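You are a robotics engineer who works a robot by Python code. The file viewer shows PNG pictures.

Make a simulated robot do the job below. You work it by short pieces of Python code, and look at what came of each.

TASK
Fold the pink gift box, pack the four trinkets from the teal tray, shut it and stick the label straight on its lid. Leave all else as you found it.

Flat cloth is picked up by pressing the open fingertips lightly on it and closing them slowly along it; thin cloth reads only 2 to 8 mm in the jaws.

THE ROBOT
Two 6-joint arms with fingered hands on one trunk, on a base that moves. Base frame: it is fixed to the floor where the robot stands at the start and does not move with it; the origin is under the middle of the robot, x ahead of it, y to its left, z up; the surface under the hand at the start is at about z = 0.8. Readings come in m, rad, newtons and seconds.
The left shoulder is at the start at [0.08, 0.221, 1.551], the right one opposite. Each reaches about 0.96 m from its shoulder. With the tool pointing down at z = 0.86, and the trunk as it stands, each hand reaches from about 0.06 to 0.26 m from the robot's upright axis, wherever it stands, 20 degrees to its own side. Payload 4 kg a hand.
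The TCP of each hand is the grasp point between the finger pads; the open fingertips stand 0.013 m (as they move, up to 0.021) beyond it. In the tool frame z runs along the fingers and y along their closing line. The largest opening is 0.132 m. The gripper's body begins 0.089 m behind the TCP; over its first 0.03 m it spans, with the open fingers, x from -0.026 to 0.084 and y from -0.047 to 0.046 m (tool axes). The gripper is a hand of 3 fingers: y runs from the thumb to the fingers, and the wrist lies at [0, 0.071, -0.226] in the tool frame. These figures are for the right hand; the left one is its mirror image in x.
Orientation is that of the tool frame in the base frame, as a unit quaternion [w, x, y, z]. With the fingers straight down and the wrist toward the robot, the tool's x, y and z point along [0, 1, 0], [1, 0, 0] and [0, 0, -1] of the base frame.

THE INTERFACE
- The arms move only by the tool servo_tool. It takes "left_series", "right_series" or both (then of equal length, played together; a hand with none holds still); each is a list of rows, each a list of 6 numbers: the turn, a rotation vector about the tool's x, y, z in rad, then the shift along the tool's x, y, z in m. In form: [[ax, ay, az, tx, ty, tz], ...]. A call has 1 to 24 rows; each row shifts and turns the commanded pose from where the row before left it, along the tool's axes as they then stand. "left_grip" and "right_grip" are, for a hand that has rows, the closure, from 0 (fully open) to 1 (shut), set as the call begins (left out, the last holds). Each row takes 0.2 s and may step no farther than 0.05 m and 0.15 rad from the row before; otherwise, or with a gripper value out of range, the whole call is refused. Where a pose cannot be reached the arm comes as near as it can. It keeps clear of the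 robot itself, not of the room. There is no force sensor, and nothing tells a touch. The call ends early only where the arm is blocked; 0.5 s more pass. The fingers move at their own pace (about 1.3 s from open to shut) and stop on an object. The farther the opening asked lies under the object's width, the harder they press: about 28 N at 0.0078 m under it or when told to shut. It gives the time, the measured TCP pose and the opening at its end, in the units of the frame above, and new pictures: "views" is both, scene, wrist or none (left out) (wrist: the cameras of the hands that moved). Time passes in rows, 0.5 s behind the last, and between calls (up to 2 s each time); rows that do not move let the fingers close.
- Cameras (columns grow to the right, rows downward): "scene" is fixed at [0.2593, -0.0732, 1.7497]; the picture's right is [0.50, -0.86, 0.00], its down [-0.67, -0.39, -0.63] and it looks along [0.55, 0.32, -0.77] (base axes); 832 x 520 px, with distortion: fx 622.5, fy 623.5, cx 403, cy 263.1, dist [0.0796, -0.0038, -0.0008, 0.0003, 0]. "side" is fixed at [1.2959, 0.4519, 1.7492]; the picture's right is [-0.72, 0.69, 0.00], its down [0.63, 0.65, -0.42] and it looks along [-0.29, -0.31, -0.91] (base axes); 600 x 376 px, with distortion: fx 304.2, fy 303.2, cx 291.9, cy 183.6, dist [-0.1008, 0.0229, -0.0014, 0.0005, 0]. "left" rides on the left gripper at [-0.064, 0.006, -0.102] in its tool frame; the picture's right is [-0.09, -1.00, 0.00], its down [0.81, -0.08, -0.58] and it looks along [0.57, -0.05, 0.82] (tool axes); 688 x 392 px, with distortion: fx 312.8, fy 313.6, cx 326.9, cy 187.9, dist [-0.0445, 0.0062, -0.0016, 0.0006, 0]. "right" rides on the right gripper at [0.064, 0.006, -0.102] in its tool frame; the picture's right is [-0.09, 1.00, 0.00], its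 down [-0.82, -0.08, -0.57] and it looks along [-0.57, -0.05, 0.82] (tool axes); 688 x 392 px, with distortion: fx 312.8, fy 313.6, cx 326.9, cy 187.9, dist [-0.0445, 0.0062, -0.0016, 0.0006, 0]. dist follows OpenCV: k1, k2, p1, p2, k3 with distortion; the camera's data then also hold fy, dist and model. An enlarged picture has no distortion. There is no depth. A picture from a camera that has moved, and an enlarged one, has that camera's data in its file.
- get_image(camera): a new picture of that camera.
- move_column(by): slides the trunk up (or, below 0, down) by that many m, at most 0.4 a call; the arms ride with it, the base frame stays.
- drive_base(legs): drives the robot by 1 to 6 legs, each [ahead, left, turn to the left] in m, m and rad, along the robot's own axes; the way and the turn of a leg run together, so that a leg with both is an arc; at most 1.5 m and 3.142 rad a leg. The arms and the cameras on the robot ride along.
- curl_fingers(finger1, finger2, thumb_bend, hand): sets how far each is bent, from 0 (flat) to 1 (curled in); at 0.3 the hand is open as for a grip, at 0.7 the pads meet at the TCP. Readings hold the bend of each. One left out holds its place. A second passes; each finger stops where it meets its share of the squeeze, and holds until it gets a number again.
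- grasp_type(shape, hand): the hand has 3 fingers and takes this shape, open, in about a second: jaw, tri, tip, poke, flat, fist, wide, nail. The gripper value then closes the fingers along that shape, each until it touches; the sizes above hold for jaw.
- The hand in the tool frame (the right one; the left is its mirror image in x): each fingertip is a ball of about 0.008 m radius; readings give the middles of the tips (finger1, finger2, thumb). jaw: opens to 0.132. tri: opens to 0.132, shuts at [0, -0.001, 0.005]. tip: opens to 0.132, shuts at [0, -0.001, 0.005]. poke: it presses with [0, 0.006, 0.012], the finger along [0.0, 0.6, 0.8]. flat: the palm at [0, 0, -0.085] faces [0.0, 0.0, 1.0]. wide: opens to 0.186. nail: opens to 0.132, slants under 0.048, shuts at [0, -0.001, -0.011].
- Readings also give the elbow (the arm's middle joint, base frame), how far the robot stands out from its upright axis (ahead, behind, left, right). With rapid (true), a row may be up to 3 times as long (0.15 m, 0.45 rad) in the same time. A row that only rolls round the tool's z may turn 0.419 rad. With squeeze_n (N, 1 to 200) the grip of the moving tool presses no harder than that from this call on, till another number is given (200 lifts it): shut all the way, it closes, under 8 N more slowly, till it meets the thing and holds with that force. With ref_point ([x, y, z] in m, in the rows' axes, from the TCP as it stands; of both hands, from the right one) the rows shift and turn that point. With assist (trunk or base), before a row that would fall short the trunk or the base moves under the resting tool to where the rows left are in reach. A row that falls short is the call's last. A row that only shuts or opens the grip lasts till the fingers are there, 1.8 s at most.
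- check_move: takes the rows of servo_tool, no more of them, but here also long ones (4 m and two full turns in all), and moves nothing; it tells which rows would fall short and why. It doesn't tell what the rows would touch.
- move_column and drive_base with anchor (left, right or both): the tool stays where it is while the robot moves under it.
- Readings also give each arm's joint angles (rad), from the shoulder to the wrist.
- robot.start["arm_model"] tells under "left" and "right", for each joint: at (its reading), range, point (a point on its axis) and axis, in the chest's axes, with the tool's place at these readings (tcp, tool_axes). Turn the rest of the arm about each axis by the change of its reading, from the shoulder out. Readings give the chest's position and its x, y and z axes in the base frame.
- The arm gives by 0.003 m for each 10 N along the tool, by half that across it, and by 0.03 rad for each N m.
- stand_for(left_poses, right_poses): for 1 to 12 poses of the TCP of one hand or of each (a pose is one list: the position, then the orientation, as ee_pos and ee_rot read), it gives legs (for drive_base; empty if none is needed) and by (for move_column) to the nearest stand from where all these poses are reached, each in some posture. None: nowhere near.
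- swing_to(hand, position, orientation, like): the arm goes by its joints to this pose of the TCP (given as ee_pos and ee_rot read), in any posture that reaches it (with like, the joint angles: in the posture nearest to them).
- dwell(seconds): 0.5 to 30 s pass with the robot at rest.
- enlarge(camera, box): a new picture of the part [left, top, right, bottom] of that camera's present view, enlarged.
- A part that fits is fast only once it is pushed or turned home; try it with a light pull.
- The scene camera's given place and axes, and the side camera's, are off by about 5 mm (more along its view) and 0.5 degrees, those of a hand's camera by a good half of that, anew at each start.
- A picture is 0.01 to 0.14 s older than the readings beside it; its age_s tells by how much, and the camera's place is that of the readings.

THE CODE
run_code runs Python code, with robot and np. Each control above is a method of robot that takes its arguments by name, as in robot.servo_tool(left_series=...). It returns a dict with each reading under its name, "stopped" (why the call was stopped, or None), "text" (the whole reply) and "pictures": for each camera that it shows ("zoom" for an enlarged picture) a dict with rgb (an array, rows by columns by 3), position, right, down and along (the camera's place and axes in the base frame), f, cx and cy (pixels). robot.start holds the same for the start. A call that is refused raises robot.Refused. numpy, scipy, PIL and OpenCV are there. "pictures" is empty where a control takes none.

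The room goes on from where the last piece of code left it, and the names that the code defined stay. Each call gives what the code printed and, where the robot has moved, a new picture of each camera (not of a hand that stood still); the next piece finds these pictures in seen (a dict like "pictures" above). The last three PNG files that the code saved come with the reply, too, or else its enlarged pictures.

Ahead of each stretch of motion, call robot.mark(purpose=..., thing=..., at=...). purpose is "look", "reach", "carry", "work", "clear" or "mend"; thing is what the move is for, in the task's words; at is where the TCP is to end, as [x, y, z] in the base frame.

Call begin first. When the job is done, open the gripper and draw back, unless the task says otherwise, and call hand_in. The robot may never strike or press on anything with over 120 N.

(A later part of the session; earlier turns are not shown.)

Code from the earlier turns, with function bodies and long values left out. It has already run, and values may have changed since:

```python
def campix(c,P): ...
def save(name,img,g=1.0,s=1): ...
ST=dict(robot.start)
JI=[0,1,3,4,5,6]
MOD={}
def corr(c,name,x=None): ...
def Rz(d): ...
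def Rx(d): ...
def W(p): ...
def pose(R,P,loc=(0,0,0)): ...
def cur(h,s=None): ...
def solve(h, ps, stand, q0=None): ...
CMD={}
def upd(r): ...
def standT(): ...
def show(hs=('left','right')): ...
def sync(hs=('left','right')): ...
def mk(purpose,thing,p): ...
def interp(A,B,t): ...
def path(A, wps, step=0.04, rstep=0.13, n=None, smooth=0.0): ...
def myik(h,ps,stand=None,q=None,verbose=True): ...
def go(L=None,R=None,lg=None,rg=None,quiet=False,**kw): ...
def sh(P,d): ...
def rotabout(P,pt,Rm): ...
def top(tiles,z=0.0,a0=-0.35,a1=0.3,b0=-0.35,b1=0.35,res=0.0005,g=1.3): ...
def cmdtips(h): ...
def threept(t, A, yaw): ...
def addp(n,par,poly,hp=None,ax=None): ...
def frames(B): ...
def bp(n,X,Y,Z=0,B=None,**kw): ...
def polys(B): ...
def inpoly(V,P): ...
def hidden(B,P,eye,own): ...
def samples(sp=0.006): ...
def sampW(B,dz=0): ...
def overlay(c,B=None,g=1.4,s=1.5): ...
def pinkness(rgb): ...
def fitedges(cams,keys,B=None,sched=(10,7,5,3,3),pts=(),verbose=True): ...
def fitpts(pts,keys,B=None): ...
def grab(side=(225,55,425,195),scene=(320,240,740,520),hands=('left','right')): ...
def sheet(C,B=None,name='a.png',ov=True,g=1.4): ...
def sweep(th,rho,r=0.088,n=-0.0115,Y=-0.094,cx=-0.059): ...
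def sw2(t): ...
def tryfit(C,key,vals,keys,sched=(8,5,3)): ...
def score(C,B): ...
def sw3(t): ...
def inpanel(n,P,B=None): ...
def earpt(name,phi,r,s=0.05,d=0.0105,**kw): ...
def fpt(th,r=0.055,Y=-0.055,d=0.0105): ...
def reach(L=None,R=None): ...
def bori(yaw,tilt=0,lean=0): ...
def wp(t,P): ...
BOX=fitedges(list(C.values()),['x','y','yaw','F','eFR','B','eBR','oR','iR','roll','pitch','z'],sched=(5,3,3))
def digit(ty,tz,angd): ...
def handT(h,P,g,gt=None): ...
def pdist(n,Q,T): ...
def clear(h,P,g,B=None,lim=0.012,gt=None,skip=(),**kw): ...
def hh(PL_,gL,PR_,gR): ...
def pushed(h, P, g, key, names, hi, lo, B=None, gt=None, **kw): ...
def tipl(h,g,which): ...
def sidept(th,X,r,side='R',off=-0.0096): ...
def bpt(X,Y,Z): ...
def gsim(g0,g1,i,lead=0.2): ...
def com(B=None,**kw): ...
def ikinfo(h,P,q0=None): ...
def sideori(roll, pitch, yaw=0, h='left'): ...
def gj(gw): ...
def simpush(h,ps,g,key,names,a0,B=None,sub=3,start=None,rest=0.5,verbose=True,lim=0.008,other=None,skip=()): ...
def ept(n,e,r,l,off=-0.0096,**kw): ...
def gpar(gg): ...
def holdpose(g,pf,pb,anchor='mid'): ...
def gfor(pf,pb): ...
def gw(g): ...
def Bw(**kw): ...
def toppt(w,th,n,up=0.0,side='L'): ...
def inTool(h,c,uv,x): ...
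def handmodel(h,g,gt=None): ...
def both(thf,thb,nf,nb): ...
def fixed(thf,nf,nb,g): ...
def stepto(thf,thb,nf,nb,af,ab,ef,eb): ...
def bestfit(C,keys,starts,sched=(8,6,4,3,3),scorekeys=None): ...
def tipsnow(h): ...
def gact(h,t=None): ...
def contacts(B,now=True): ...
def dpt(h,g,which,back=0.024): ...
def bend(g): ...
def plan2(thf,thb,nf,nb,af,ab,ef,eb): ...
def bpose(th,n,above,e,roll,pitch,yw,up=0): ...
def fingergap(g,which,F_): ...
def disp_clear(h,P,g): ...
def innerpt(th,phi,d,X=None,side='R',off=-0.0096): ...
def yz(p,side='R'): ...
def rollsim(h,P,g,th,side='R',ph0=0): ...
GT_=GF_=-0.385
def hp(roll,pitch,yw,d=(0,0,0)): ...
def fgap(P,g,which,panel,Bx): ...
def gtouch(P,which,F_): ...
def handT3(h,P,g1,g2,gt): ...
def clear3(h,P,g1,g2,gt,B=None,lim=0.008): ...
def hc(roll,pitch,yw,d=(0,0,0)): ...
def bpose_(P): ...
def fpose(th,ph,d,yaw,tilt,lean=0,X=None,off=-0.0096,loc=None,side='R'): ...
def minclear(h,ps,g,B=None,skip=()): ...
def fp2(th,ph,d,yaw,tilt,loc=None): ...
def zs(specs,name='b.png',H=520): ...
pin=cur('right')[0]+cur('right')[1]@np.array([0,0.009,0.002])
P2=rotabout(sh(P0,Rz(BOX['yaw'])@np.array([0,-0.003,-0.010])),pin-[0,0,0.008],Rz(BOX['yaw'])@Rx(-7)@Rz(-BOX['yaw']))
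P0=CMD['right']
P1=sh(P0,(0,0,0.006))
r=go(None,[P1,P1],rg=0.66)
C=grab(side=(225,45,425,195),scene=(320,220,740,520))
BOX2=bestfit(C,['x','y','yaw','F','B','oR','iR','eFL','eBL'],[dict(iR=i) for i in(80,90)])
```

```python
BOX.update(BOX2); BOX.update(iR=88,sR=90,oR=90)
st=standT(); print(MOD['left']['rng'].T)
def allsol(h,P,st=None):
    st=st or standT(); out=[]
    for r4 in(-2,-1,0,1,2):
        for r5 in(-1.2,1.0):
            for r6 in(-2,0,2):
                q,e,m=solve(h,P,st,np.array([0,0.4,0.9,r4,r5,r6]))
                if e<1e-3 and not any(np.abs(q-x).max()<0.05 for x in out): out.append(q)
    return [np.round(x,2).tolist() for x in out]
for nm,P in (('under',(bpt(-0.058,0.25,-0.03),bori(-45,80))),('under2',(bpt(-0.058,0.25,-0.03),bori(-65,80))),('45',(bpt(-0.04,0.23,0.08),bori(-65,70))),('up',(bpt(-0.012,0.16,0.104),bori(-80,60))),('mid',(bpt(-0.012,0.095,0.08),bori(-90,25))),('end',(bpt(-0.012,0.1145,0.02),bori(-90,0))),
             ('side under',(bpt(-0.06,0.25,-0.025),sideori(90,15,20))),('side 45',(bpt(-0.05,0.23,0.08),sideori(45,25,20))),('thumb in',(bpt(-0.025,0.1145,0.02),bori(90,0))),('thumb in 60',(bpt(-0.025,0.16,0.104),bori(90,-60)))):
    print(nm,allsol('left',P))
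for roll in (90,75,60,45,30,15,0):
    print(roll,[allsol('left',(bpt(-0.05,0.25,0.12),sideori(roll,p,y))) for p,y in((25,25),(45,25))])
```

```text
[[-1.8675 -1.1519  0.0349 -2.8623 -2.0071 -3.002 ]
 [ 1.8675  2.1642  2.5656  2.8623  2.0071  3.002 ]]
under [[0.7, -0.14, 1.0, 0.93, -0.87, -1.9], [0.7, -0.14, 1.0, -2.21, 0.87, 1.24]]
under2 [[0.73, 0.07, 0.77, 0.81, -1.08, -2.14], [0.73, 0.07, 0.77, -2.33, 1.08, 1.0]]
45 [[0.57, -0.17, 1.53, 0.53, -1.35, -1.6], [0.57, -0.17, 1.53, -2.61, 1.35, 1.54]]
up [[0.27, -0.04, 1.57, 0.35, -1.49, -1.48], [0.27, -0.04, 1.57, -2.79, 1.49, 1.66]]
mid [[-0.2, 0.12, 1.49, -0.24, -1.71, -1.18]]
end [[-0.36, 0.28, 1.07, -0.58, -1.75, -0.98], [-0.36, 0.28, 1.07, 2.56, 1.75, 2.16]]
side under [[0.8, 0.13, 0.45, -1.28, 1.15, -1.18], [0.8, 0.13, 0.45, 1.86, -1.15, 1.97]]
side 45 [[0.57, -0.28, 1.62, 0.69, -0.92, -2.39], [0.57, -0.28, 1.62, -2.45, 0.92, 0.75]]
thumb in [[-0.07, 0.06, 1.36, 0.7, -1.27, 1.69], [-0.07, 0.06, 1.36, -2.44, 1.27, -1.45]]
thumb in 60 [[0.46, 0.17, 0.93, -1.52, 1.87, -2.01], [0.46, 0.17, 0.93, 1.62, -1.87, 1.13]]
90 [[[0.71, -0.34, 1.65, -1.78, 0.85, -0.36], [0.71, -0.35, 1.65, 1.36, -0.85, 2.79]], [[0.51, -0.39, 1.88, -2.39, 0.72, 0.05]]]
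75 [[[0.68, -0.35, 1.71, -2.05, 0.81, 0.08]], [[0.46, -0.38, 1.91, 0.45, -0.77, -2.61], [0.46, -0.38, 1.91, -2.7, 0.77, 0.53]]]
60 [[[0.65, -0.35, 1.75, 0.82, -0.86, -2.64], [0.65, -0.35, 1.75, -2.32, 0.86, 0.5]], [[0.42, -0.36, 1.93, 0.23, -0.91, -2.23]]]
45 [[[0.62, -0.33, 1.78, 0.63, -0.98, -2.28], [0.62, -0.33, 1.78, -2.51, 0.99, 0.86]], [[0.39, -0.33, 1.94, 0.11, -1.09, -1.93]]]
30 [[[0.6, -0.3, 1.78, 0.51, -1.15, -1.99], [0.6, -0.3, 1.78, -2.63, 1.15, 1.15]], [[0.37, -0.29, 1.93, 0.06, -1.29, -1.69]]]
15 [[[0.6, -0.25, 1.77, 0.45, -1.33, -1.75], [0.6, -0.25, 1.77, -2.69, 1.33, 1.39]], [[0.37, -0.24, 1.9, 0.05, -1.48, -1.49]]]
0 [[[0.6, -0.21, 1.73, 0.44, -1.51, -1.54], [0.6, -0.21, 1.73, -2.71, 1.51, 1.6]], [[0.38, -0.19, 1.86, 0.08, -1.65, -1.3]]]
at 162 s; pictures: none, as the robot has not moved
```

```python
GL=0.52; TL=tipl('left',GL,'th'); FL1=tipl('left',GL,'f1'); print(TL,FL1,gw(GL))
def lp(th,ph,d,X,roll,pitch,yaw,off=-0.0096): return pose(sideori(roll,pitch,yaw),innerpt(th,ph,d,X,'L',off),TL)
def liftsim(P,g,th0=-1):
    Q,r_,N=handT('left',P,g)
    for th in np.arange(100,th0,-1.0):
        T=frames(Bw(oL=th)); best=min(((pdist(n,Q,T)[0]-r_).min(),n) for n in('oL','iL'))
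        if best[0]<0: break
    d,q=pdist(best[1],Q,T); j=(d-r_).argmin(); return th,best[1],str(N[j]),np.round(q[j],3).tolist()
KA=[(0,0,0.052,-0.060,106,14,18,-0.024),(3,0,0.052,-0.060,108,14,18),(15,0,0.052,-0.058,116,16,16),(30,0,0.053,-0.053,128,20,13),(45,0,0.054,-0.046,141,25,10),(60,0,0.055,-0.039,155,30,7),(75,0,0.055,-0.032,168,35,4),(90,0,0.055,-0.027,178,40,1)]
for dz in(0,-0.06):
    st=list(standT()); st[2]+=dz; q=np.array([0.8,0.13,0.45,1.86,-1.15,1.97]); print('dz',dz)
    for k in KA:
        P=lp(*k); q,e,m=solve('left',P,st,q); print('  ',k,np.round(q,2),round(e,4),round(m,2))
for k in KA:
    P=lp(*k); print(bpose_(P)[0],liftsim(P,GL),clear('left',P,GL,Bw(oL=k[0],eFL=85,eBL=88),lim=0.015))
```

```text
[ 0.     -0.0407  0.004 ] [-0.012   0.0397  0.005 ] 0.6593548387096775
dz 0
   (0, 0, 0.052, -0.06, 106, 14, 18, -0.024) [ 0.91  0.08  0.47  1.81 -1.41  1.73] 0.0177 0.44
   (3, 0, 0.052, -0.06, 108, 14, 18) [ 0.92  0.14  0.35  1.81 -1.45  1.66] 0.0016 0.32
   (15, 0, 0.052, -0.058, 116, 16, 16) [ 0.91  0.05  0.61  1.77 -1.49  1.7 ] 0.0 0.51
   (30, 0, 0.053, -0.053, 128, 20, 13) [ 0.86 -0.01  0.84  1.73 -1.56  1.67] 0.0 0.45
   (45, 0, 0.054, -0.046, 141, 25, 10) [ 0.77 -0.03  1.01  1.69 -1.62  1.59] 0.0 0.39
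   (60, 0, 0.055, -0.039, 155, 30, 7) [ 0.67 -0.02  1.11  1.65 -1.68  1.48] 0.0 0.33
   (75, 0, 0.055, -0.032, 168, 35, 4) [ 0.55  0.02  1.18  1.59 -1.72  1.38] 0.0 0.29
   (90, 0, 0.055, -0.027, 178, 40, 1) [ 0.42  0.05  1.22  1.52 -1.73  1.3 ] 0.0 0.27
dz -0.06
   (0, 0, 0.052, -0.06, 106, 14, 18, -0.024) [ 0.91 -0.09  0.87  1.76 -1.36  1.97] 0.0 0.64
   (3, 0, 0.052, -0.06, 108, 14, 18) [ 0.92 -0.14  1.    1.75 -1.37  2.02] 0.0 0.63
   (15, 0, 0.052, -0.058, 116, 16, 16) [ 0.91 -0.15  1.11  1.74 -1.44  1.98] 0.0 0.57
   (30, 0, 0.053, -0.053, 128, 20, 13) [ 0.86 -0.16  1.22  1.72 -1.52  1.9 ] 0.0 0.49
   (45, 0, 0.054, -0.046, 141, 25, 10) [ 0.77 -0.14  1.33  1.7  -1.59  1.8 ] 0.0 0.42
   (60, 0, 0.055, -0.039, 155, 30, 7) [ 0.67 -0.1   1.4   1.67 -1.66  1.68] 0.0 0.35
   (75, 0, 0.055, -0.032, 168, 35, 4) [ 0.55 -0.05  1.44  1.62 -1.71  1.57] 0.0 0.3
   (90, 0, 0.055, -0.027, 178, 40, 1) [ 0.42  0.    1.46  1.55 -1.74  1.49] 0.0 0.27
[-0.0992, 0.2465, -0.0339] (np.float64(0.0), 'iL', 'thmid', [-0.059, 0.28, -0.014]) {'iL': 'thmid 5.1', 'table': 'thtip 13.1'}
[-0.0989, 0.2472, -0.0138] (np.float64(5.0), 'iL', 'thmid', [-0.058, 0.275, -0.007]) {'iL': 'thmid -7.7', 'table': 'thtip 13.2'}
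[-0.0955, 0.2483, 0.0096] (np.float64(16.0), 'iL', 'thmid', [-0.055, 0.275, -0.008]) {'iL': 'thmid -4.9'}
[-0.087, 0.2443, 0.0373] (np.float64(30.0), 'iL', 'thmid', [-0.05, 0.277, -0.008]) {'iL': 'thmid -1.8'}
[-0.0741, 0.2328, 0.0628] (np.float64(44.0), 'iL', 'thdist', [-0.044, 0.274, -0.007]) {'iL': 'thtip 0.0'}
[-0.0587, 0.2137, 0.0842] (np.float64(60.0), 'iL', 'thtip', [-0.039, 0.255, -0.009]) {'iL': 'thtip -0.0'}
[-0.0423, 0.1872, 0.0998] (np.float64(75.0), 'iL', 'thtip', [-0.032, 0.255, -0.009]) {'iL': 'thtip -0.0'}
[-0.0289, 0.1555, 0.1085] (np.float64(90.0), 'iL', 'thtip', [-0.027, 0.255, -0.009]) {'iL': 'thtip -0.0'}
at 162 s; pictures: none, as the robot has not moved
```

```python
GR2=0.35; FM2=(tipl('right',GR2,'f1')+tipl('right',GR2,'f2'))/2
Rp=pose(bori(90,-7),bpt(-0.004,-0.046,0.0085-0.0075),FM2)
print(bpose_(Rp),bpose_(CMD['right']),clear('right',sh(Rp,(0,0,0.007)),GR2,lim=0.02))
Rr=[sh(interp(CMD['right'],Rp,0.5),(0,0,0.008)),sh(Rp,(0,0,0.011)),sh(Rp,(0,0,0.004)),Rp]
bd=lambda *d: bpt(*d)-bpt(0,0,0)
L0=CMD['left']; La=[sh(L0,bd(-0.001,0,0.010)),sh(L0,bd(-0.005,0.003,0.028))]
for P in La: print(clear3('left',P,0.29,0.85,GT_,lim=0.012))
U0=lp(0,0,0.049,-0.056,106,14,18,-0.026)
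Uout=sh(U0,bd(-0.038,0.004,0.090))
Lb=path(La[-1],[sh(La[-1],bd(-0.018,0.05,0.006)),Uout],step=0.04,smooth=0.5)
for i,P in enumerate(Lb):
    f_=min(1,(i+1.5)*0.2/0.9); print(bpose_(P)[0],clear3('left',P,0.29+(GL-0.29)*min(1,f_*3),0.85+(GL-0.85)*min(1,f_*3),GT_+(GL-GT_)*f_,lim=0.015))
print('grip at once',clear3('left',La[-1],0.52,0.52,0.1,lim=0.012),clear3('left',La[-1],0.52,0.52,0.52,lim=0.012))
print(minclear('left',path(Uout,[sh(Uout,(0,0,-0.09)),U0],n=30),GL),clear('left',U0,GL,lim=0.02))
print(reach(La+Lb,Rr)); myik('left',La+Lb)
st=list(standT()); st[2]-=0.09
print(solve('right',Rp,st,np.array(ST['right_joint angles'])[JI]))
```

```text
([-0.004, -0.0959, 0.0122], [90.0, -7.0, 0.0]) ([-0.003, -0.1241, 0.0165], [89.9, -7.0, -0.0]) {'base': 'f1tip 0.0', 'oR': 'thprox 10.9', 'sR': 'thprox 11.6', 'iR': 'thprox 16.0', 'table': 'f1tip 2.5'}
{'f1:F': 'f1mid 4.1', 'f1:eFL': 'f1mid 5.4', 'f2:F': 'f2mid 1.4', 'f2:eFL': 'f2mid 3.6', 'th:B': 'thtip 10.3', 'th:lid': 'thtip 10.3', 'th:eBL': 'thmid 0.5'}
{'f1:F': 'f1tip 6.5', 'f1:eFL': 'f1mid 9.4'}
[-0.0581, 0.1181, 0.0882] {'f1:F': 'f1tip 4.7', 'f1:eFL': 'f1tip 6.3', 'th:eBL': 'thtip 14.8'}
[-0.0749, 0.1518, 0.0842] {}
[-0.0943, 0.1837, 0.0741] {}
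[-0.1138, 0.2156, 0.0641] {}
[-0.1332, 0.2475, 0.0541] {}
grip at once {'f1:F': 'f1tip -8.7', 'f1:eFL': 'f1mid 2.2', 'f2:F': 'f2tip 9.3'} {'f1:F': 'f1tip -8.7', 'f1:eFL': 'f1mid 2.2', 'f2:F': 'f2tip 9.3'}
{'iL': (6.2, 'thmid', 29)} {'iL': 'thmid 6.2', 'table': 'thtip 8.5'}
every row is in reach
left 7 rows; ik err 0.0000 margin,row,joint (np.float64(0.49), 2, 5) max dq 0.21 q end [ 1.03 -0.23  1.12  1.66 -1.44  2.09]
(array([-0.4853,  0.3655,  1.1584, -0.7949, -1.7395, -1.3495]), np.float64(3.295258685828136e-06), np.float64(0.2676065334267823))
at 162 s; pictures: scene, side
```

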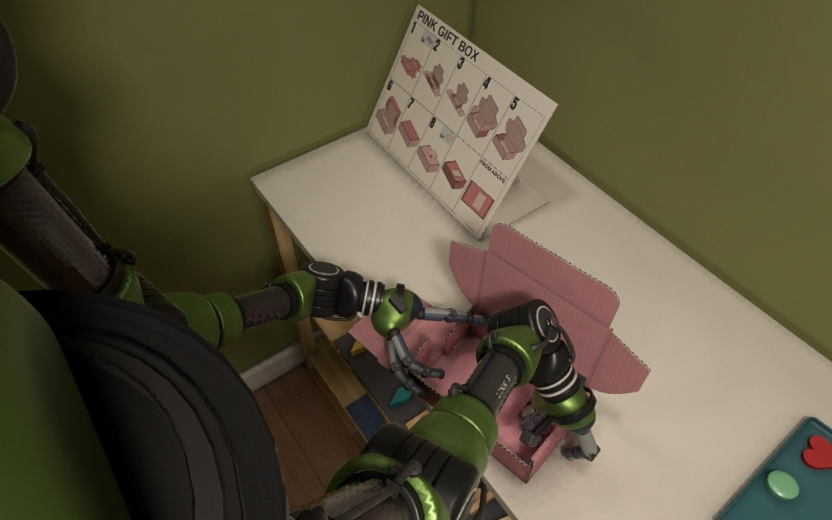

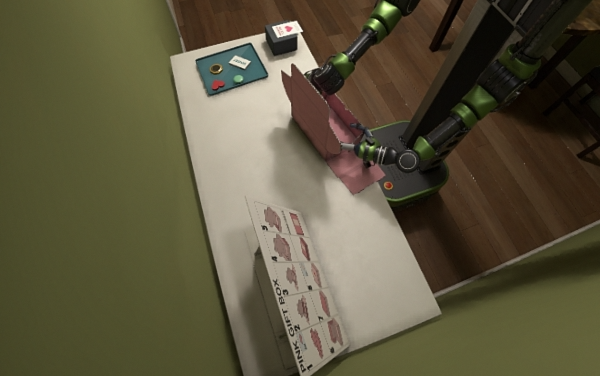

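```python
La=[sh(L0,bd(-0.001,0,0.010)),sh(L0,bd(-0.006,0.005,0.029)),sh(L0,bd(-0.022,0.040,0.042))]
print(clear3('left',La[-1],0.52,0.52,0.3,Bw(F=82),lim=0.012))
mk('work','floor of the gift box',Rp[0])
go(None,Rr,rg=GR2)
mk('reach','left side wall of the gift box',sh(Uout,(0,0,-0.09))[0])
go(La,None,quiet=True)
Lb=path(La[-1],[Uout],step=0.04)
go(Lb,None,lg=gw(GL))
print(ST['left_shape'],ST['left_fingertips'])
C=grab(side=(225,45,425,195),scene=(320,220,740,520))
BOX2=bestfit(C,['x','y','yaw','F','B','oL','eFL','eBL'],[dict(F=f_,B=b_,eBL=85) for f_,b_ in((83,83),(83,87))])
sheet(C,BOX2)
```

```text
{'f1:F': 'f1tip 8.6', 'f1:eFL': 'f1tip 11.1'}
NOTE ["right joints allow a turn about the tool's z of: [0.524, -1.571]"]
right [-0.057  -0.072   0.0184] yaw,tilt,lean [103.6  -5.7  -0.2] gap 0.085  err(mm) [-0.4  2.9  5.7] rot [1.3 0.1 0.9]
   tips [[-0.0804, -0.0237, 0.0087], [-0.0569, -0.0225, 0.0088], [-0.0453, -0.1228, 0.0202]] q [-0.489  0.449  0.78  -0.766 -1.508 -1.148]
t 163.8 stand [-0.607  0.001  0.707  0.451] stopped None
NOTE ["left joints allow a turn about the tool's z of: [1.396, -0.175]"]
NOTE ["left joints allow a turn about the tool's z of: [0.873, -0.698]"]
left [-0.2551  0.2315  0.0522] yaw,tilt,lean [160.3 -48.6  68.8] gap 0.0827  err(mm) [ 2.8 -0.3 -2.4] rot [-0.  -0.3  0.1]
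   tips [[-0.2862, 0.2143, 0.0298], [-0.2891, 0.2063, 0.0515], [-0.2017, 0.2548, 0.0673]] q [ 1.04  -0.223  1.11   1.662 -1.443  2.082]
t 167.2 stand [-0.606  0.     0.708  0.451] stopped None
wide [[-0.0113, 0.0402, 0.0042], [0.012, 0.0403, 0.0042], [-0.0004, -0.0601, 0.0035]]
{'x': -0.0733, 'y': 0.0187, 'yaw': 12.7, 'F': 84.6, 'B': 83.8, 'oL': 0.5, 'eFL': 74.5, 'eBL': 86.8} n [696, 632, 454, 159] med 0.78
at 168 s; pictures: scene, right, left, side, a.png
```

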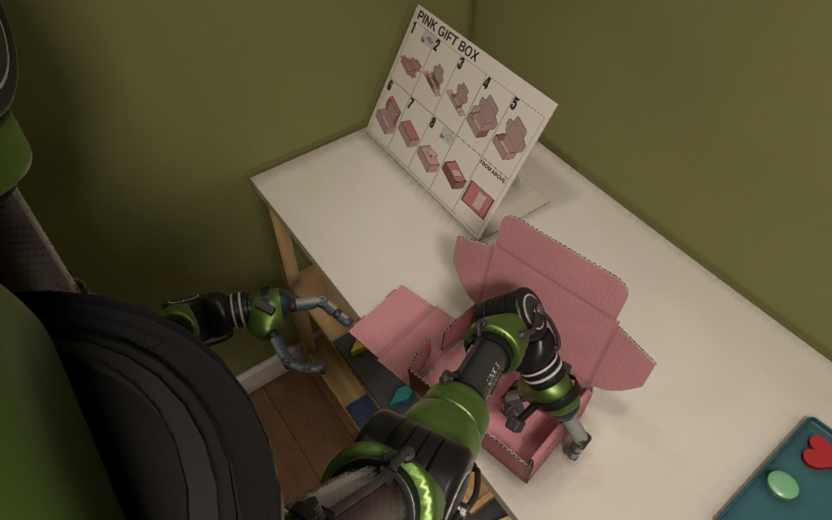

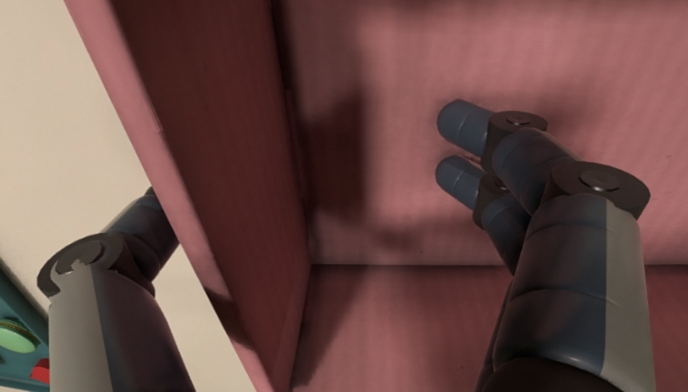

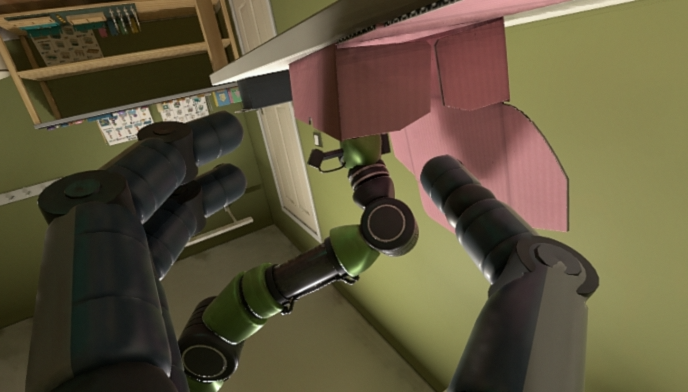

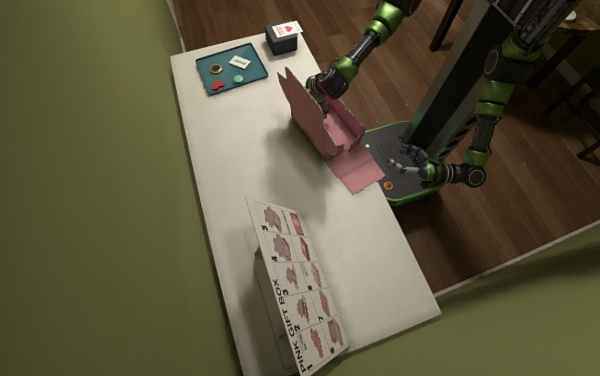

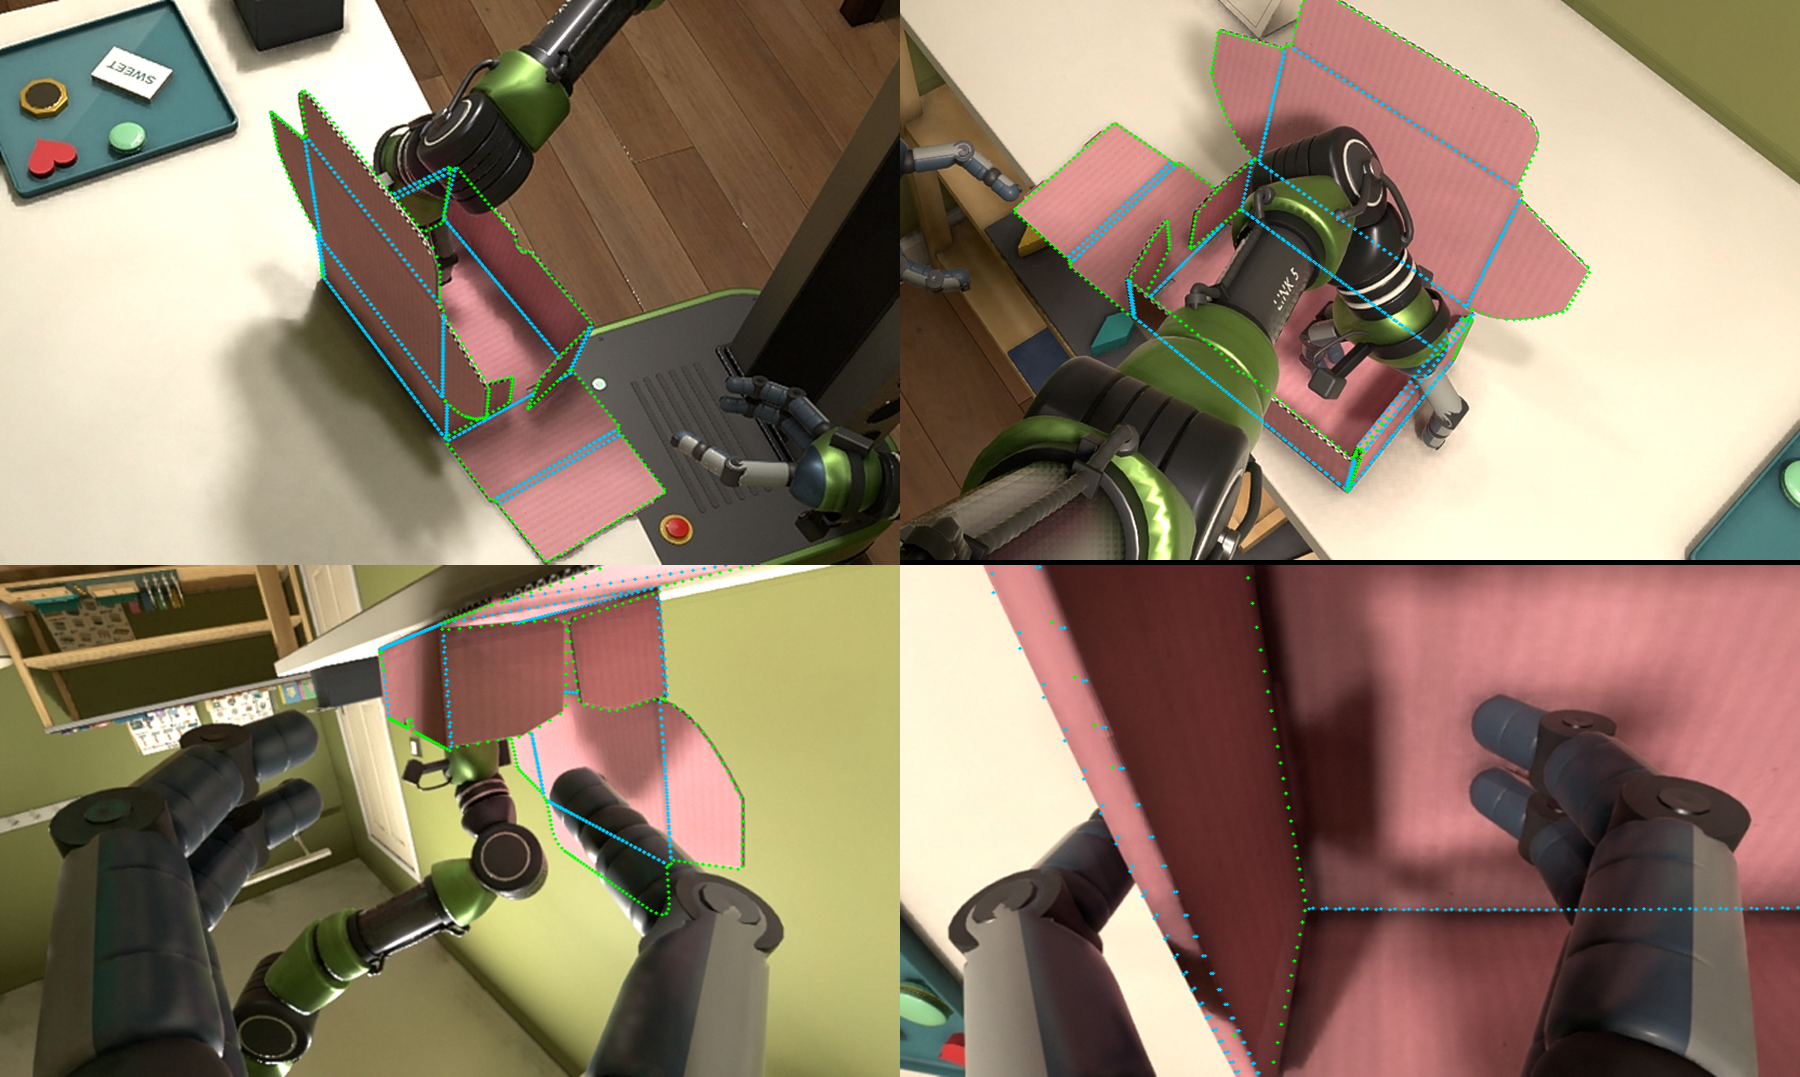

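```python
BOX.update(BOX2); BOX['oL']=0
g_=robot.get_image(camera='left'); print(g_['text'][:700])
c=corr(g_['pictures']['left'],'left')
P=cur('left')
for y in(-0.06,-0.05,-0.0407): print(y,campix(c,W(P[0]+P[1]@np.array([0,y,0.004]))))
print(campix(c,W(P[0]+P[1]@FL1)))
save('b.png',c['rgb'],1.5,2)
```

```text
taken
-0.06 [[469.9818 176.4562]]
-0.05 [[447.0245 174.5111]]
-0.0407 [[425.3611 172.68  ]]
[[227.3089 127.5942]]
at 168 s; pictures: b.png
```

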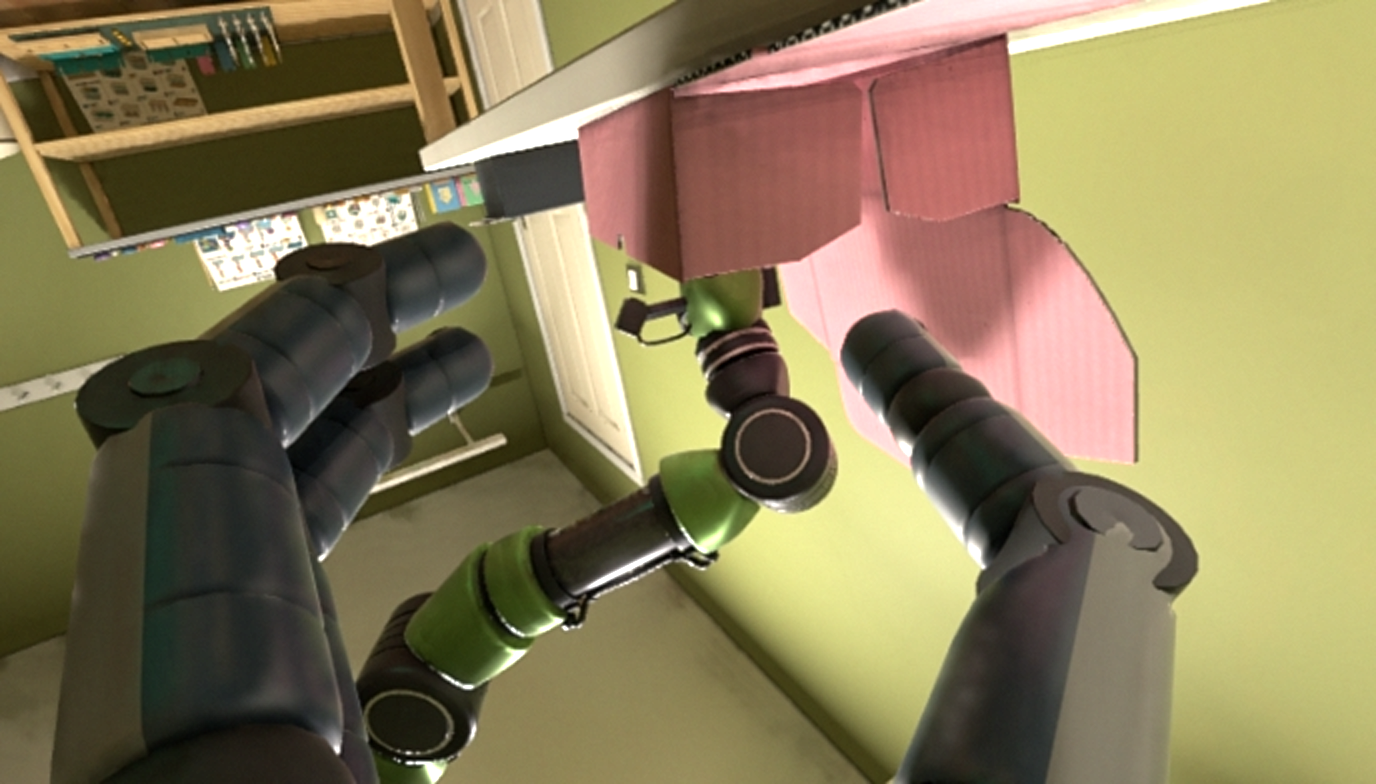

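```python
P=cur('left')
m=min(float(clear('left',sh(P,(0,0,-dz)),GL,gt=0.41,lim=0.05).get('iL','x 50').split()[1]) for dz in np.linspace(0,0.09,19)); print(m, clear('left',sh(P,(0,0,-0.09)),GL,gt=0.41,lim=0.05))
assert m>3
mk('reach','left side wall of the gift box',sh(P,(0,0,-0.09))[0])
r=upd(robot.move_column(by=-0.09,anchor='right')); print(r['stopped'],r['left_fingertips'])
sync(['left']); show()
C=grab(side=(225,45,425,195),scene=(320,220,740,520))
BOX2=bestfit(C,['x','y','yaw','F','B','oL','eFL','eBL'],[{}])
sheet(C,BOX2)
```

```text
4.0 {'iL': 'thmid 13.5', 'table': 'thtip 37.5'}
None [[-0.0121, 0.0392, 0.0047], [0.0119, 0.0393, 0.0049], [-0.0002, -0.0409, 0.0038]]
left [-0.256   0.2316 -0.0373] yaw,tilt,lean [160.5 -48.3  68.7] gap 0.0639  err(mm) [0. 0. 0.] rot [0. 0. 0.]
   tips [[-0.2859, 0.2149, -0.0603], [-0.2888, 0.2064, -0.038], [-0.2189, 0.2463, -0.0273]] q [ 1.04  -0.218  1.098  1.662 -1.445  2.075]
right [-0.0551 -0.0724  0.019 ] yaw,tilt,lean [102.9  -5.6  -0.2] gap 0.0868  err(mm) [1.5 2.6 6.3] rot [1.4 0.1 0.3]
   tips [[-0.0774, -0.0268, 0.009], [-0.0549, -0.0197, 0.0096], [-0.0441, -0.1233, 0.0207]] q [-0.485  0.353  1.199 -0.778 -1.744 -1.368]
t 169.7 stand [-0.605 -0.     0.62   0.451] stopped None
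{'x': -0.0733, 'y': 0.0185, 'yaw': 12.8, 'F': 84.2, 'B': 83.8, 'oL': 1.2, 'eFL': 74.6, 'eBL': 86.4} n [688, 649, 218, 161] med 0.77
at 170 s; pictures: scene, left, side, a.png
```

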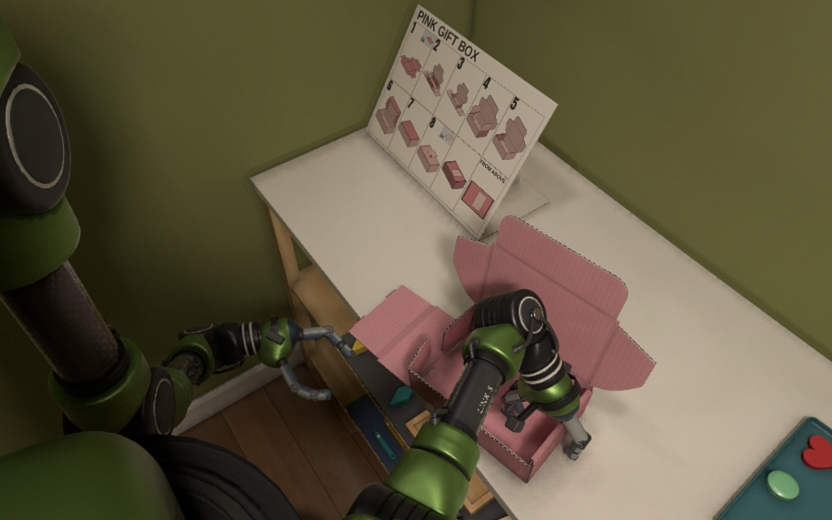

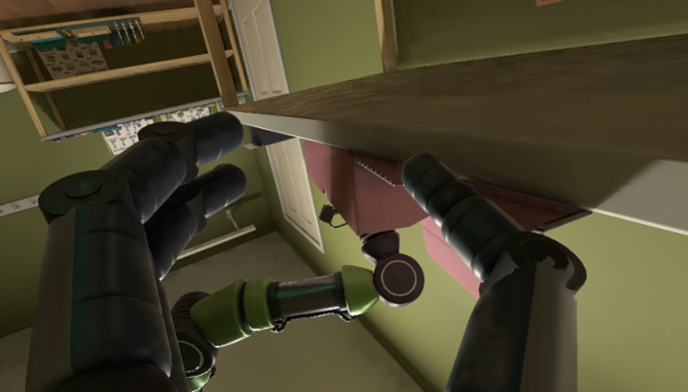

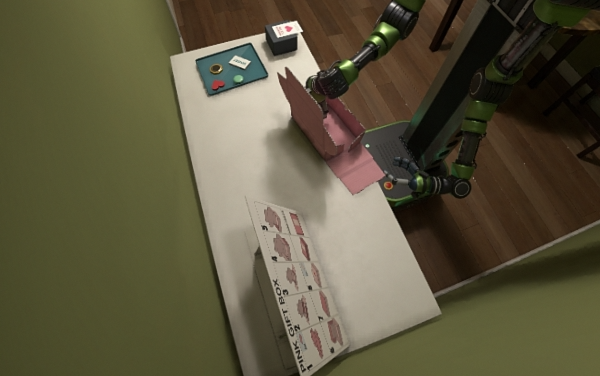

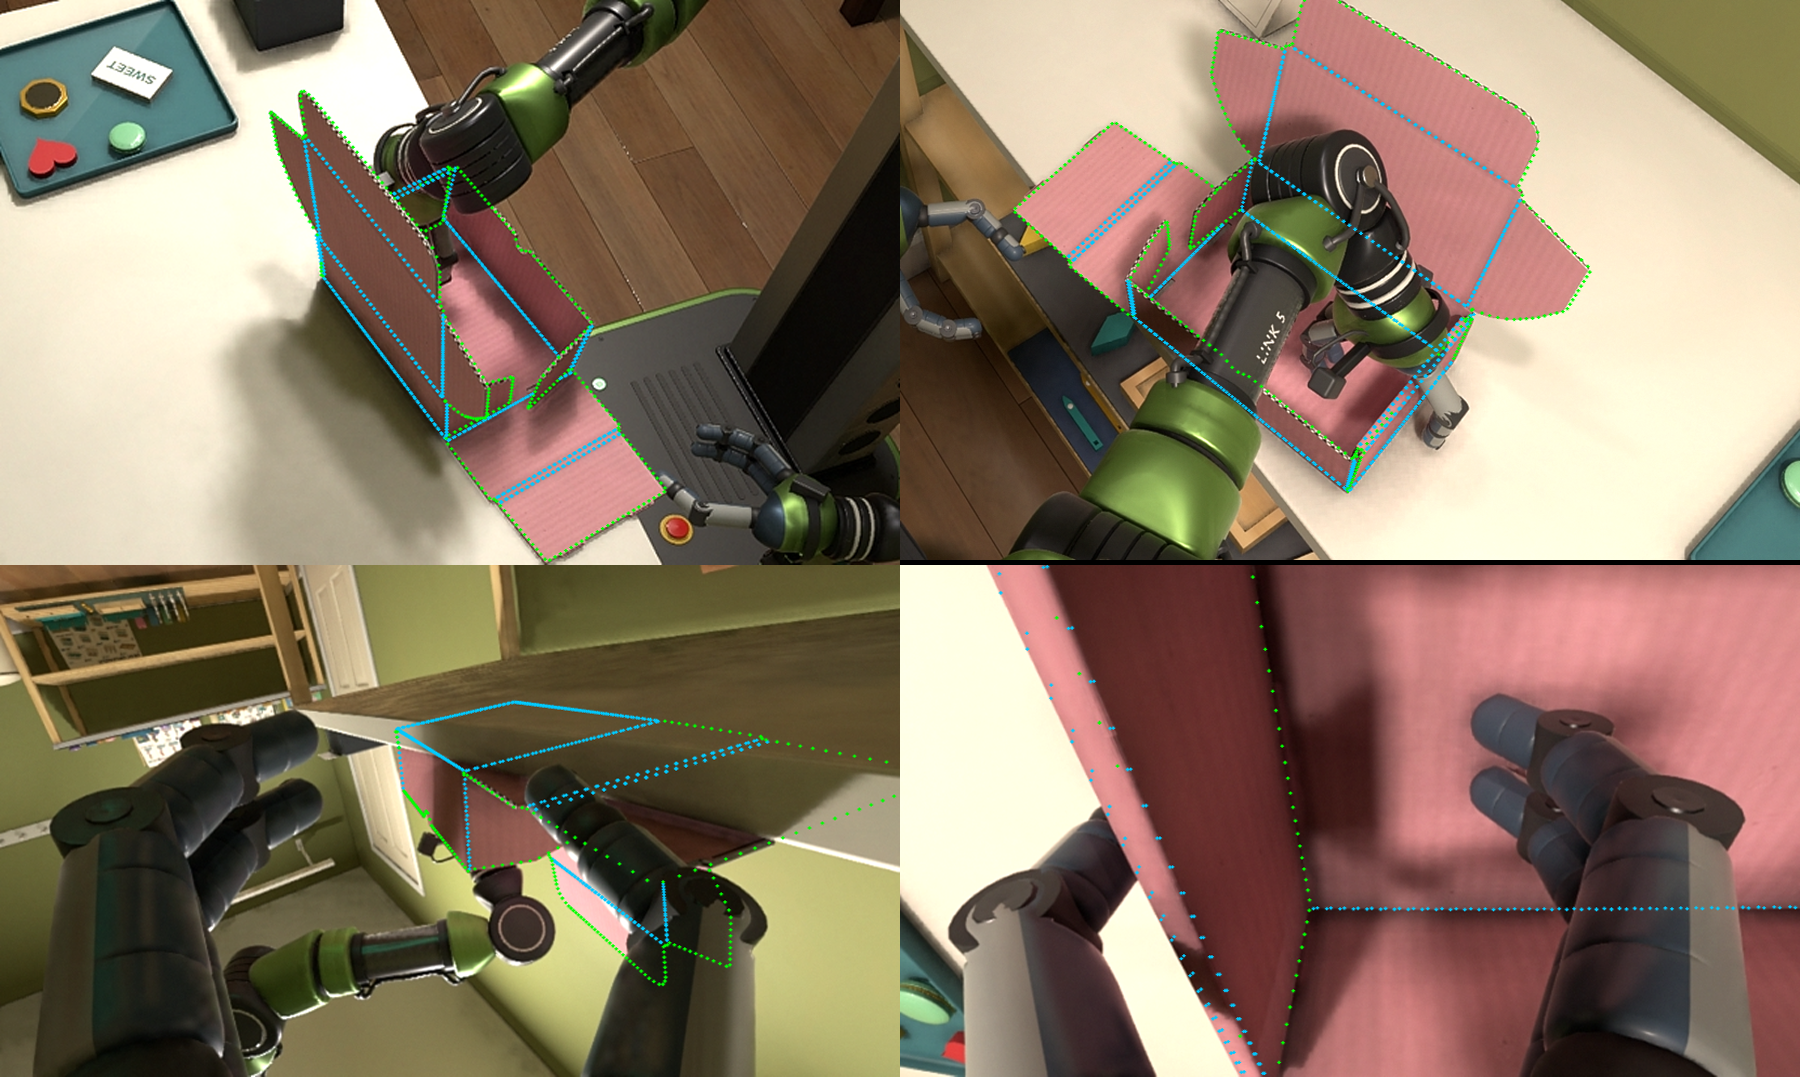

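```python
BOX.update(BOX2); BOX['oL']=0
for e in(74.6,78,82):
    V=np.array([bp('eFL',x,y,-0.0008,eFL=e) for x,y in((-0.08,0.185),(-0.083,0.188))]); q=np.array([inpanel('base',v) for v in V]); print(e,np.round(q,4).tolist(),np.round(np.degrees(np.arctan2(q[:,2],q[:,1]-0.1175)),1))
U0=lp(0,0,0.049,-0.056,106,14,18,-0.024)
KA=[(3,0,0.049,-0.056,108,14,18),(13,0,0.050,-0.056,114,16,17),(23,0,0.051,-0.054,121,18,15),(32,0,0.052,-0.051,128,20,13)]
LA=[lp(*k) for k in KA]
for P in LA: print(liftsim(P,GL),clear('left',P,GL,Bw(oL=30),lim=0.012,skip=('iL','sL','oL')))
Lu=path(CMD['left'],[U0],n=2)
print(reach(Lu+LA))
mk('work','left side wall of the gift box',LA[-1][0])
go(Lu+LA)
C0=C
C=grab(side=(225,45,425,195),scene=(320,220,740,520))
BOX2=bestfit(C,['x','y','yaw','roll','F','B','oL','eFL','eBL'],[dict(oL=o) for o in(28,33)])
sheet(C,BOX2)
```

```text
74.6 [[-0.0093, 0.1333, 0.0096], [-0.0067, 0.1341, 0.0129]] [31.4 37.9]
78 [[-0.0083, 0.1292, 0.0097], [-0.0056, 0.1298, 0.013]] [39.8 46.6]
82 [[-0.0074, 0.1244, 0.0098], [-0.0048, 0.1248, 0.0131]] [55.1 61. ]
(np.float64(6.0), 'iL', 'thmid', [-0.055, 0.277, -0.009]) {'table': 'thtip 8.7'}
(np.float64(15.0), 'iL', 'thmid', [-0.054, 0.273, -0.01]) {}
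(np.float64(24.0), 'iL', 'thmid', [-0.051, 0.274, -0.009]) {}
(np.float64(32.0), 'iL', 'thmid', [-0.048, 0.276, -0.008]) {}
every row is in reach
NOTE ["left joints allow a turn about the tool's z of: [0.698, -0.873]"]
left [-0.2073  0.2353  0.0423] yaw,tilt,lean [139.3 -59.6  47.9] gap 0.0627  err(mm) [2.3 0.3 0.8] rot [-0.2 -0.1 -0. ]
   tips [[-0.2315, 0.2314, 0.009], [-0.242, 0.219, 0.0267], [-0.1754, 0.239, 0.065]] q [ 0.848 -0.216  1.388  1.724 -1.496  2.   ]
t 171.7 stand [-0.605 -0.     0.62   0.451] stopped None
{'x': -0.0729, 'y': 0.0178, 'yaw': 12.7, 'roll': -0.5, 'F': 84.1, 'B': 83.8, 'oL': 34.1, 'eFL': 74.3, 'eBL': 85.2} n [685, 644, 230, 162] med 0.73
at 172 s; pictures: scene, left, side, a.png
```

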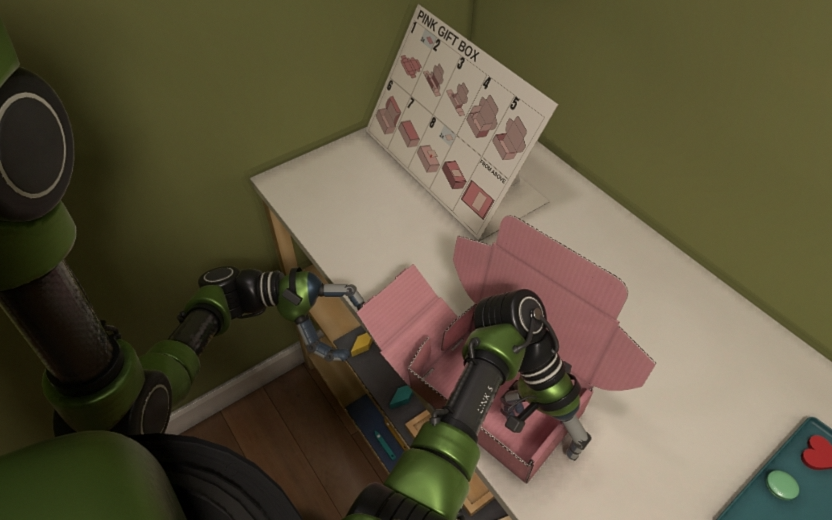

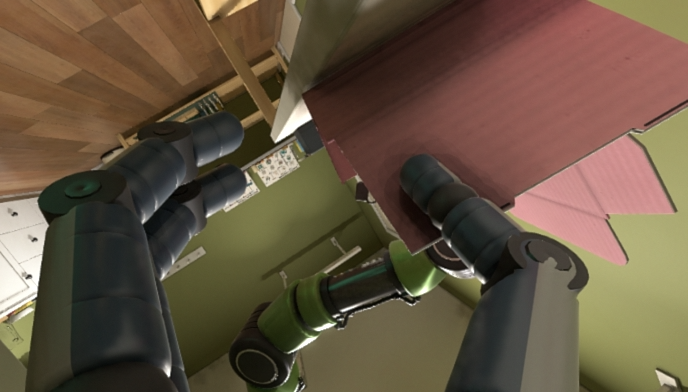

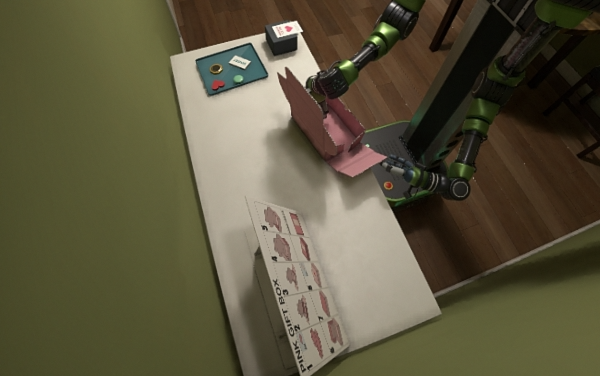

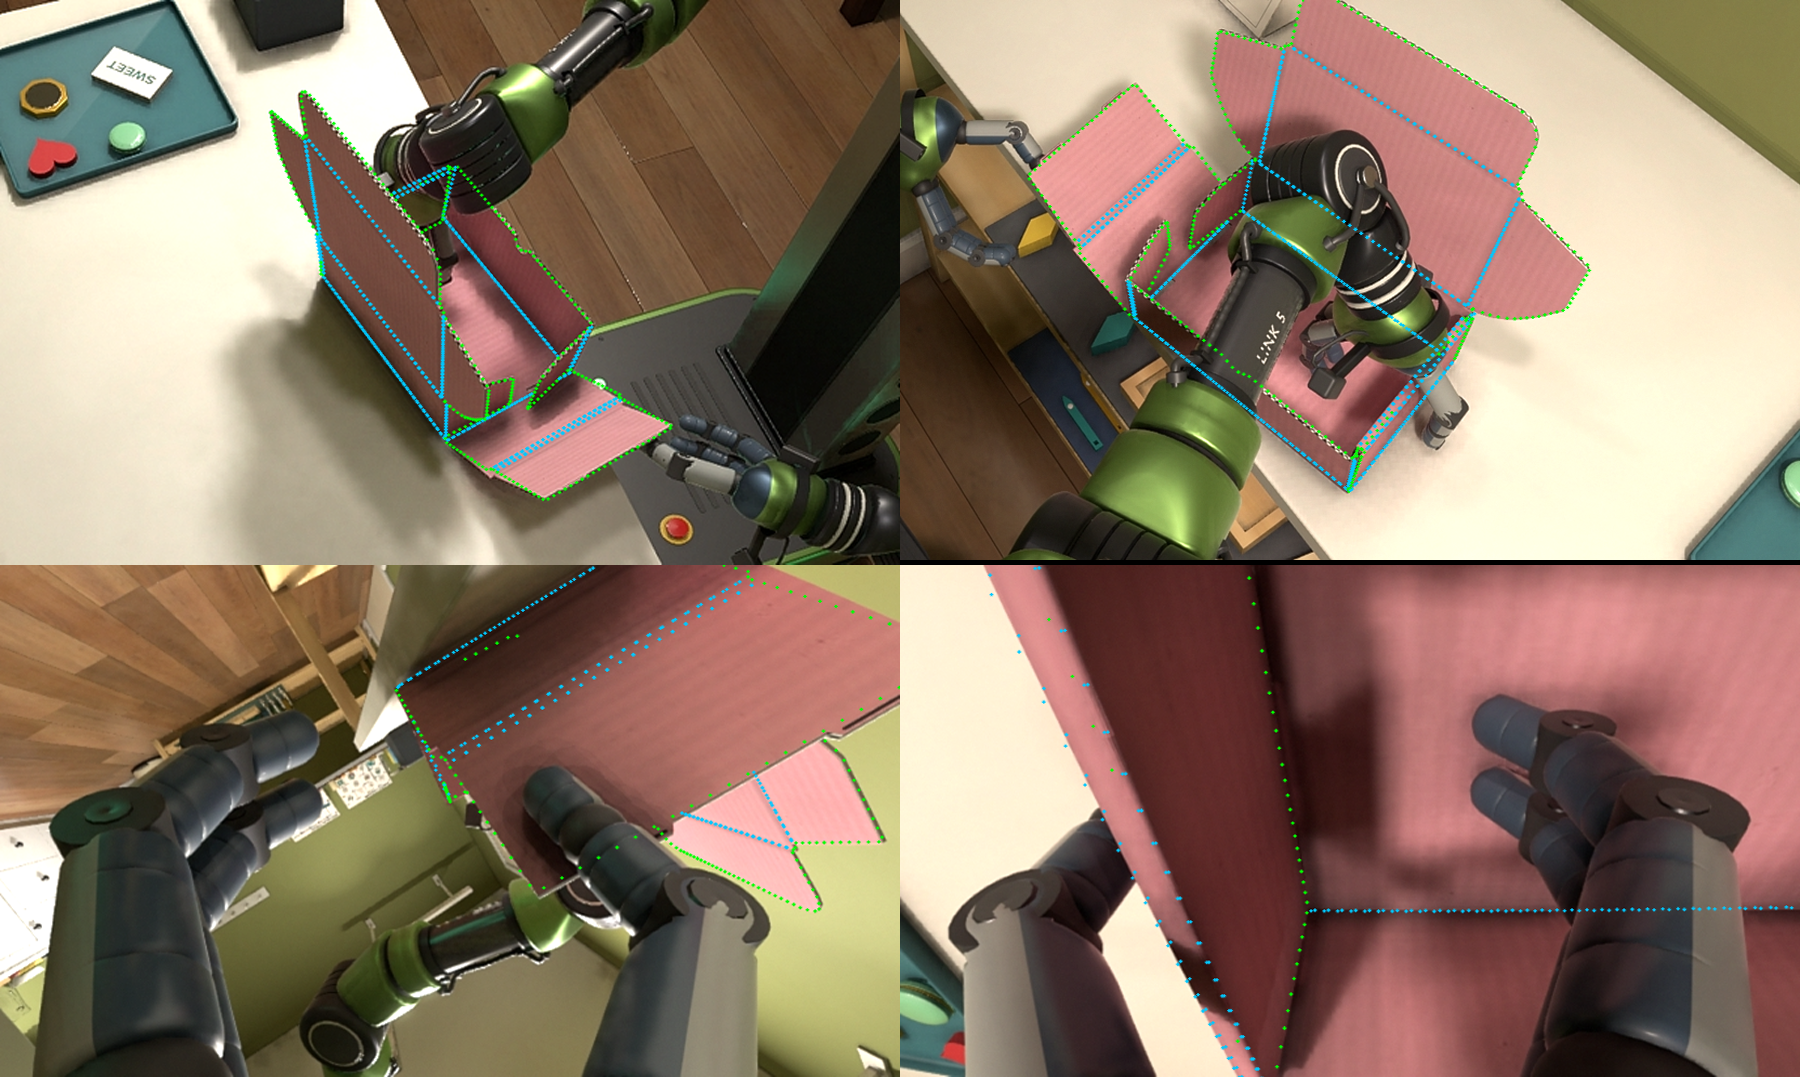

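```python
BOX.update(BOX2)
Z=zs([('scene',(405,325,455,385),1.5),('side',(333,135,357,159),1.5),('right',(60,0,200,140),2.0),('right',(250,60,330,200),3.0)])
Zprev=Z
```

```text
at 172 s; pictures: b.png
```

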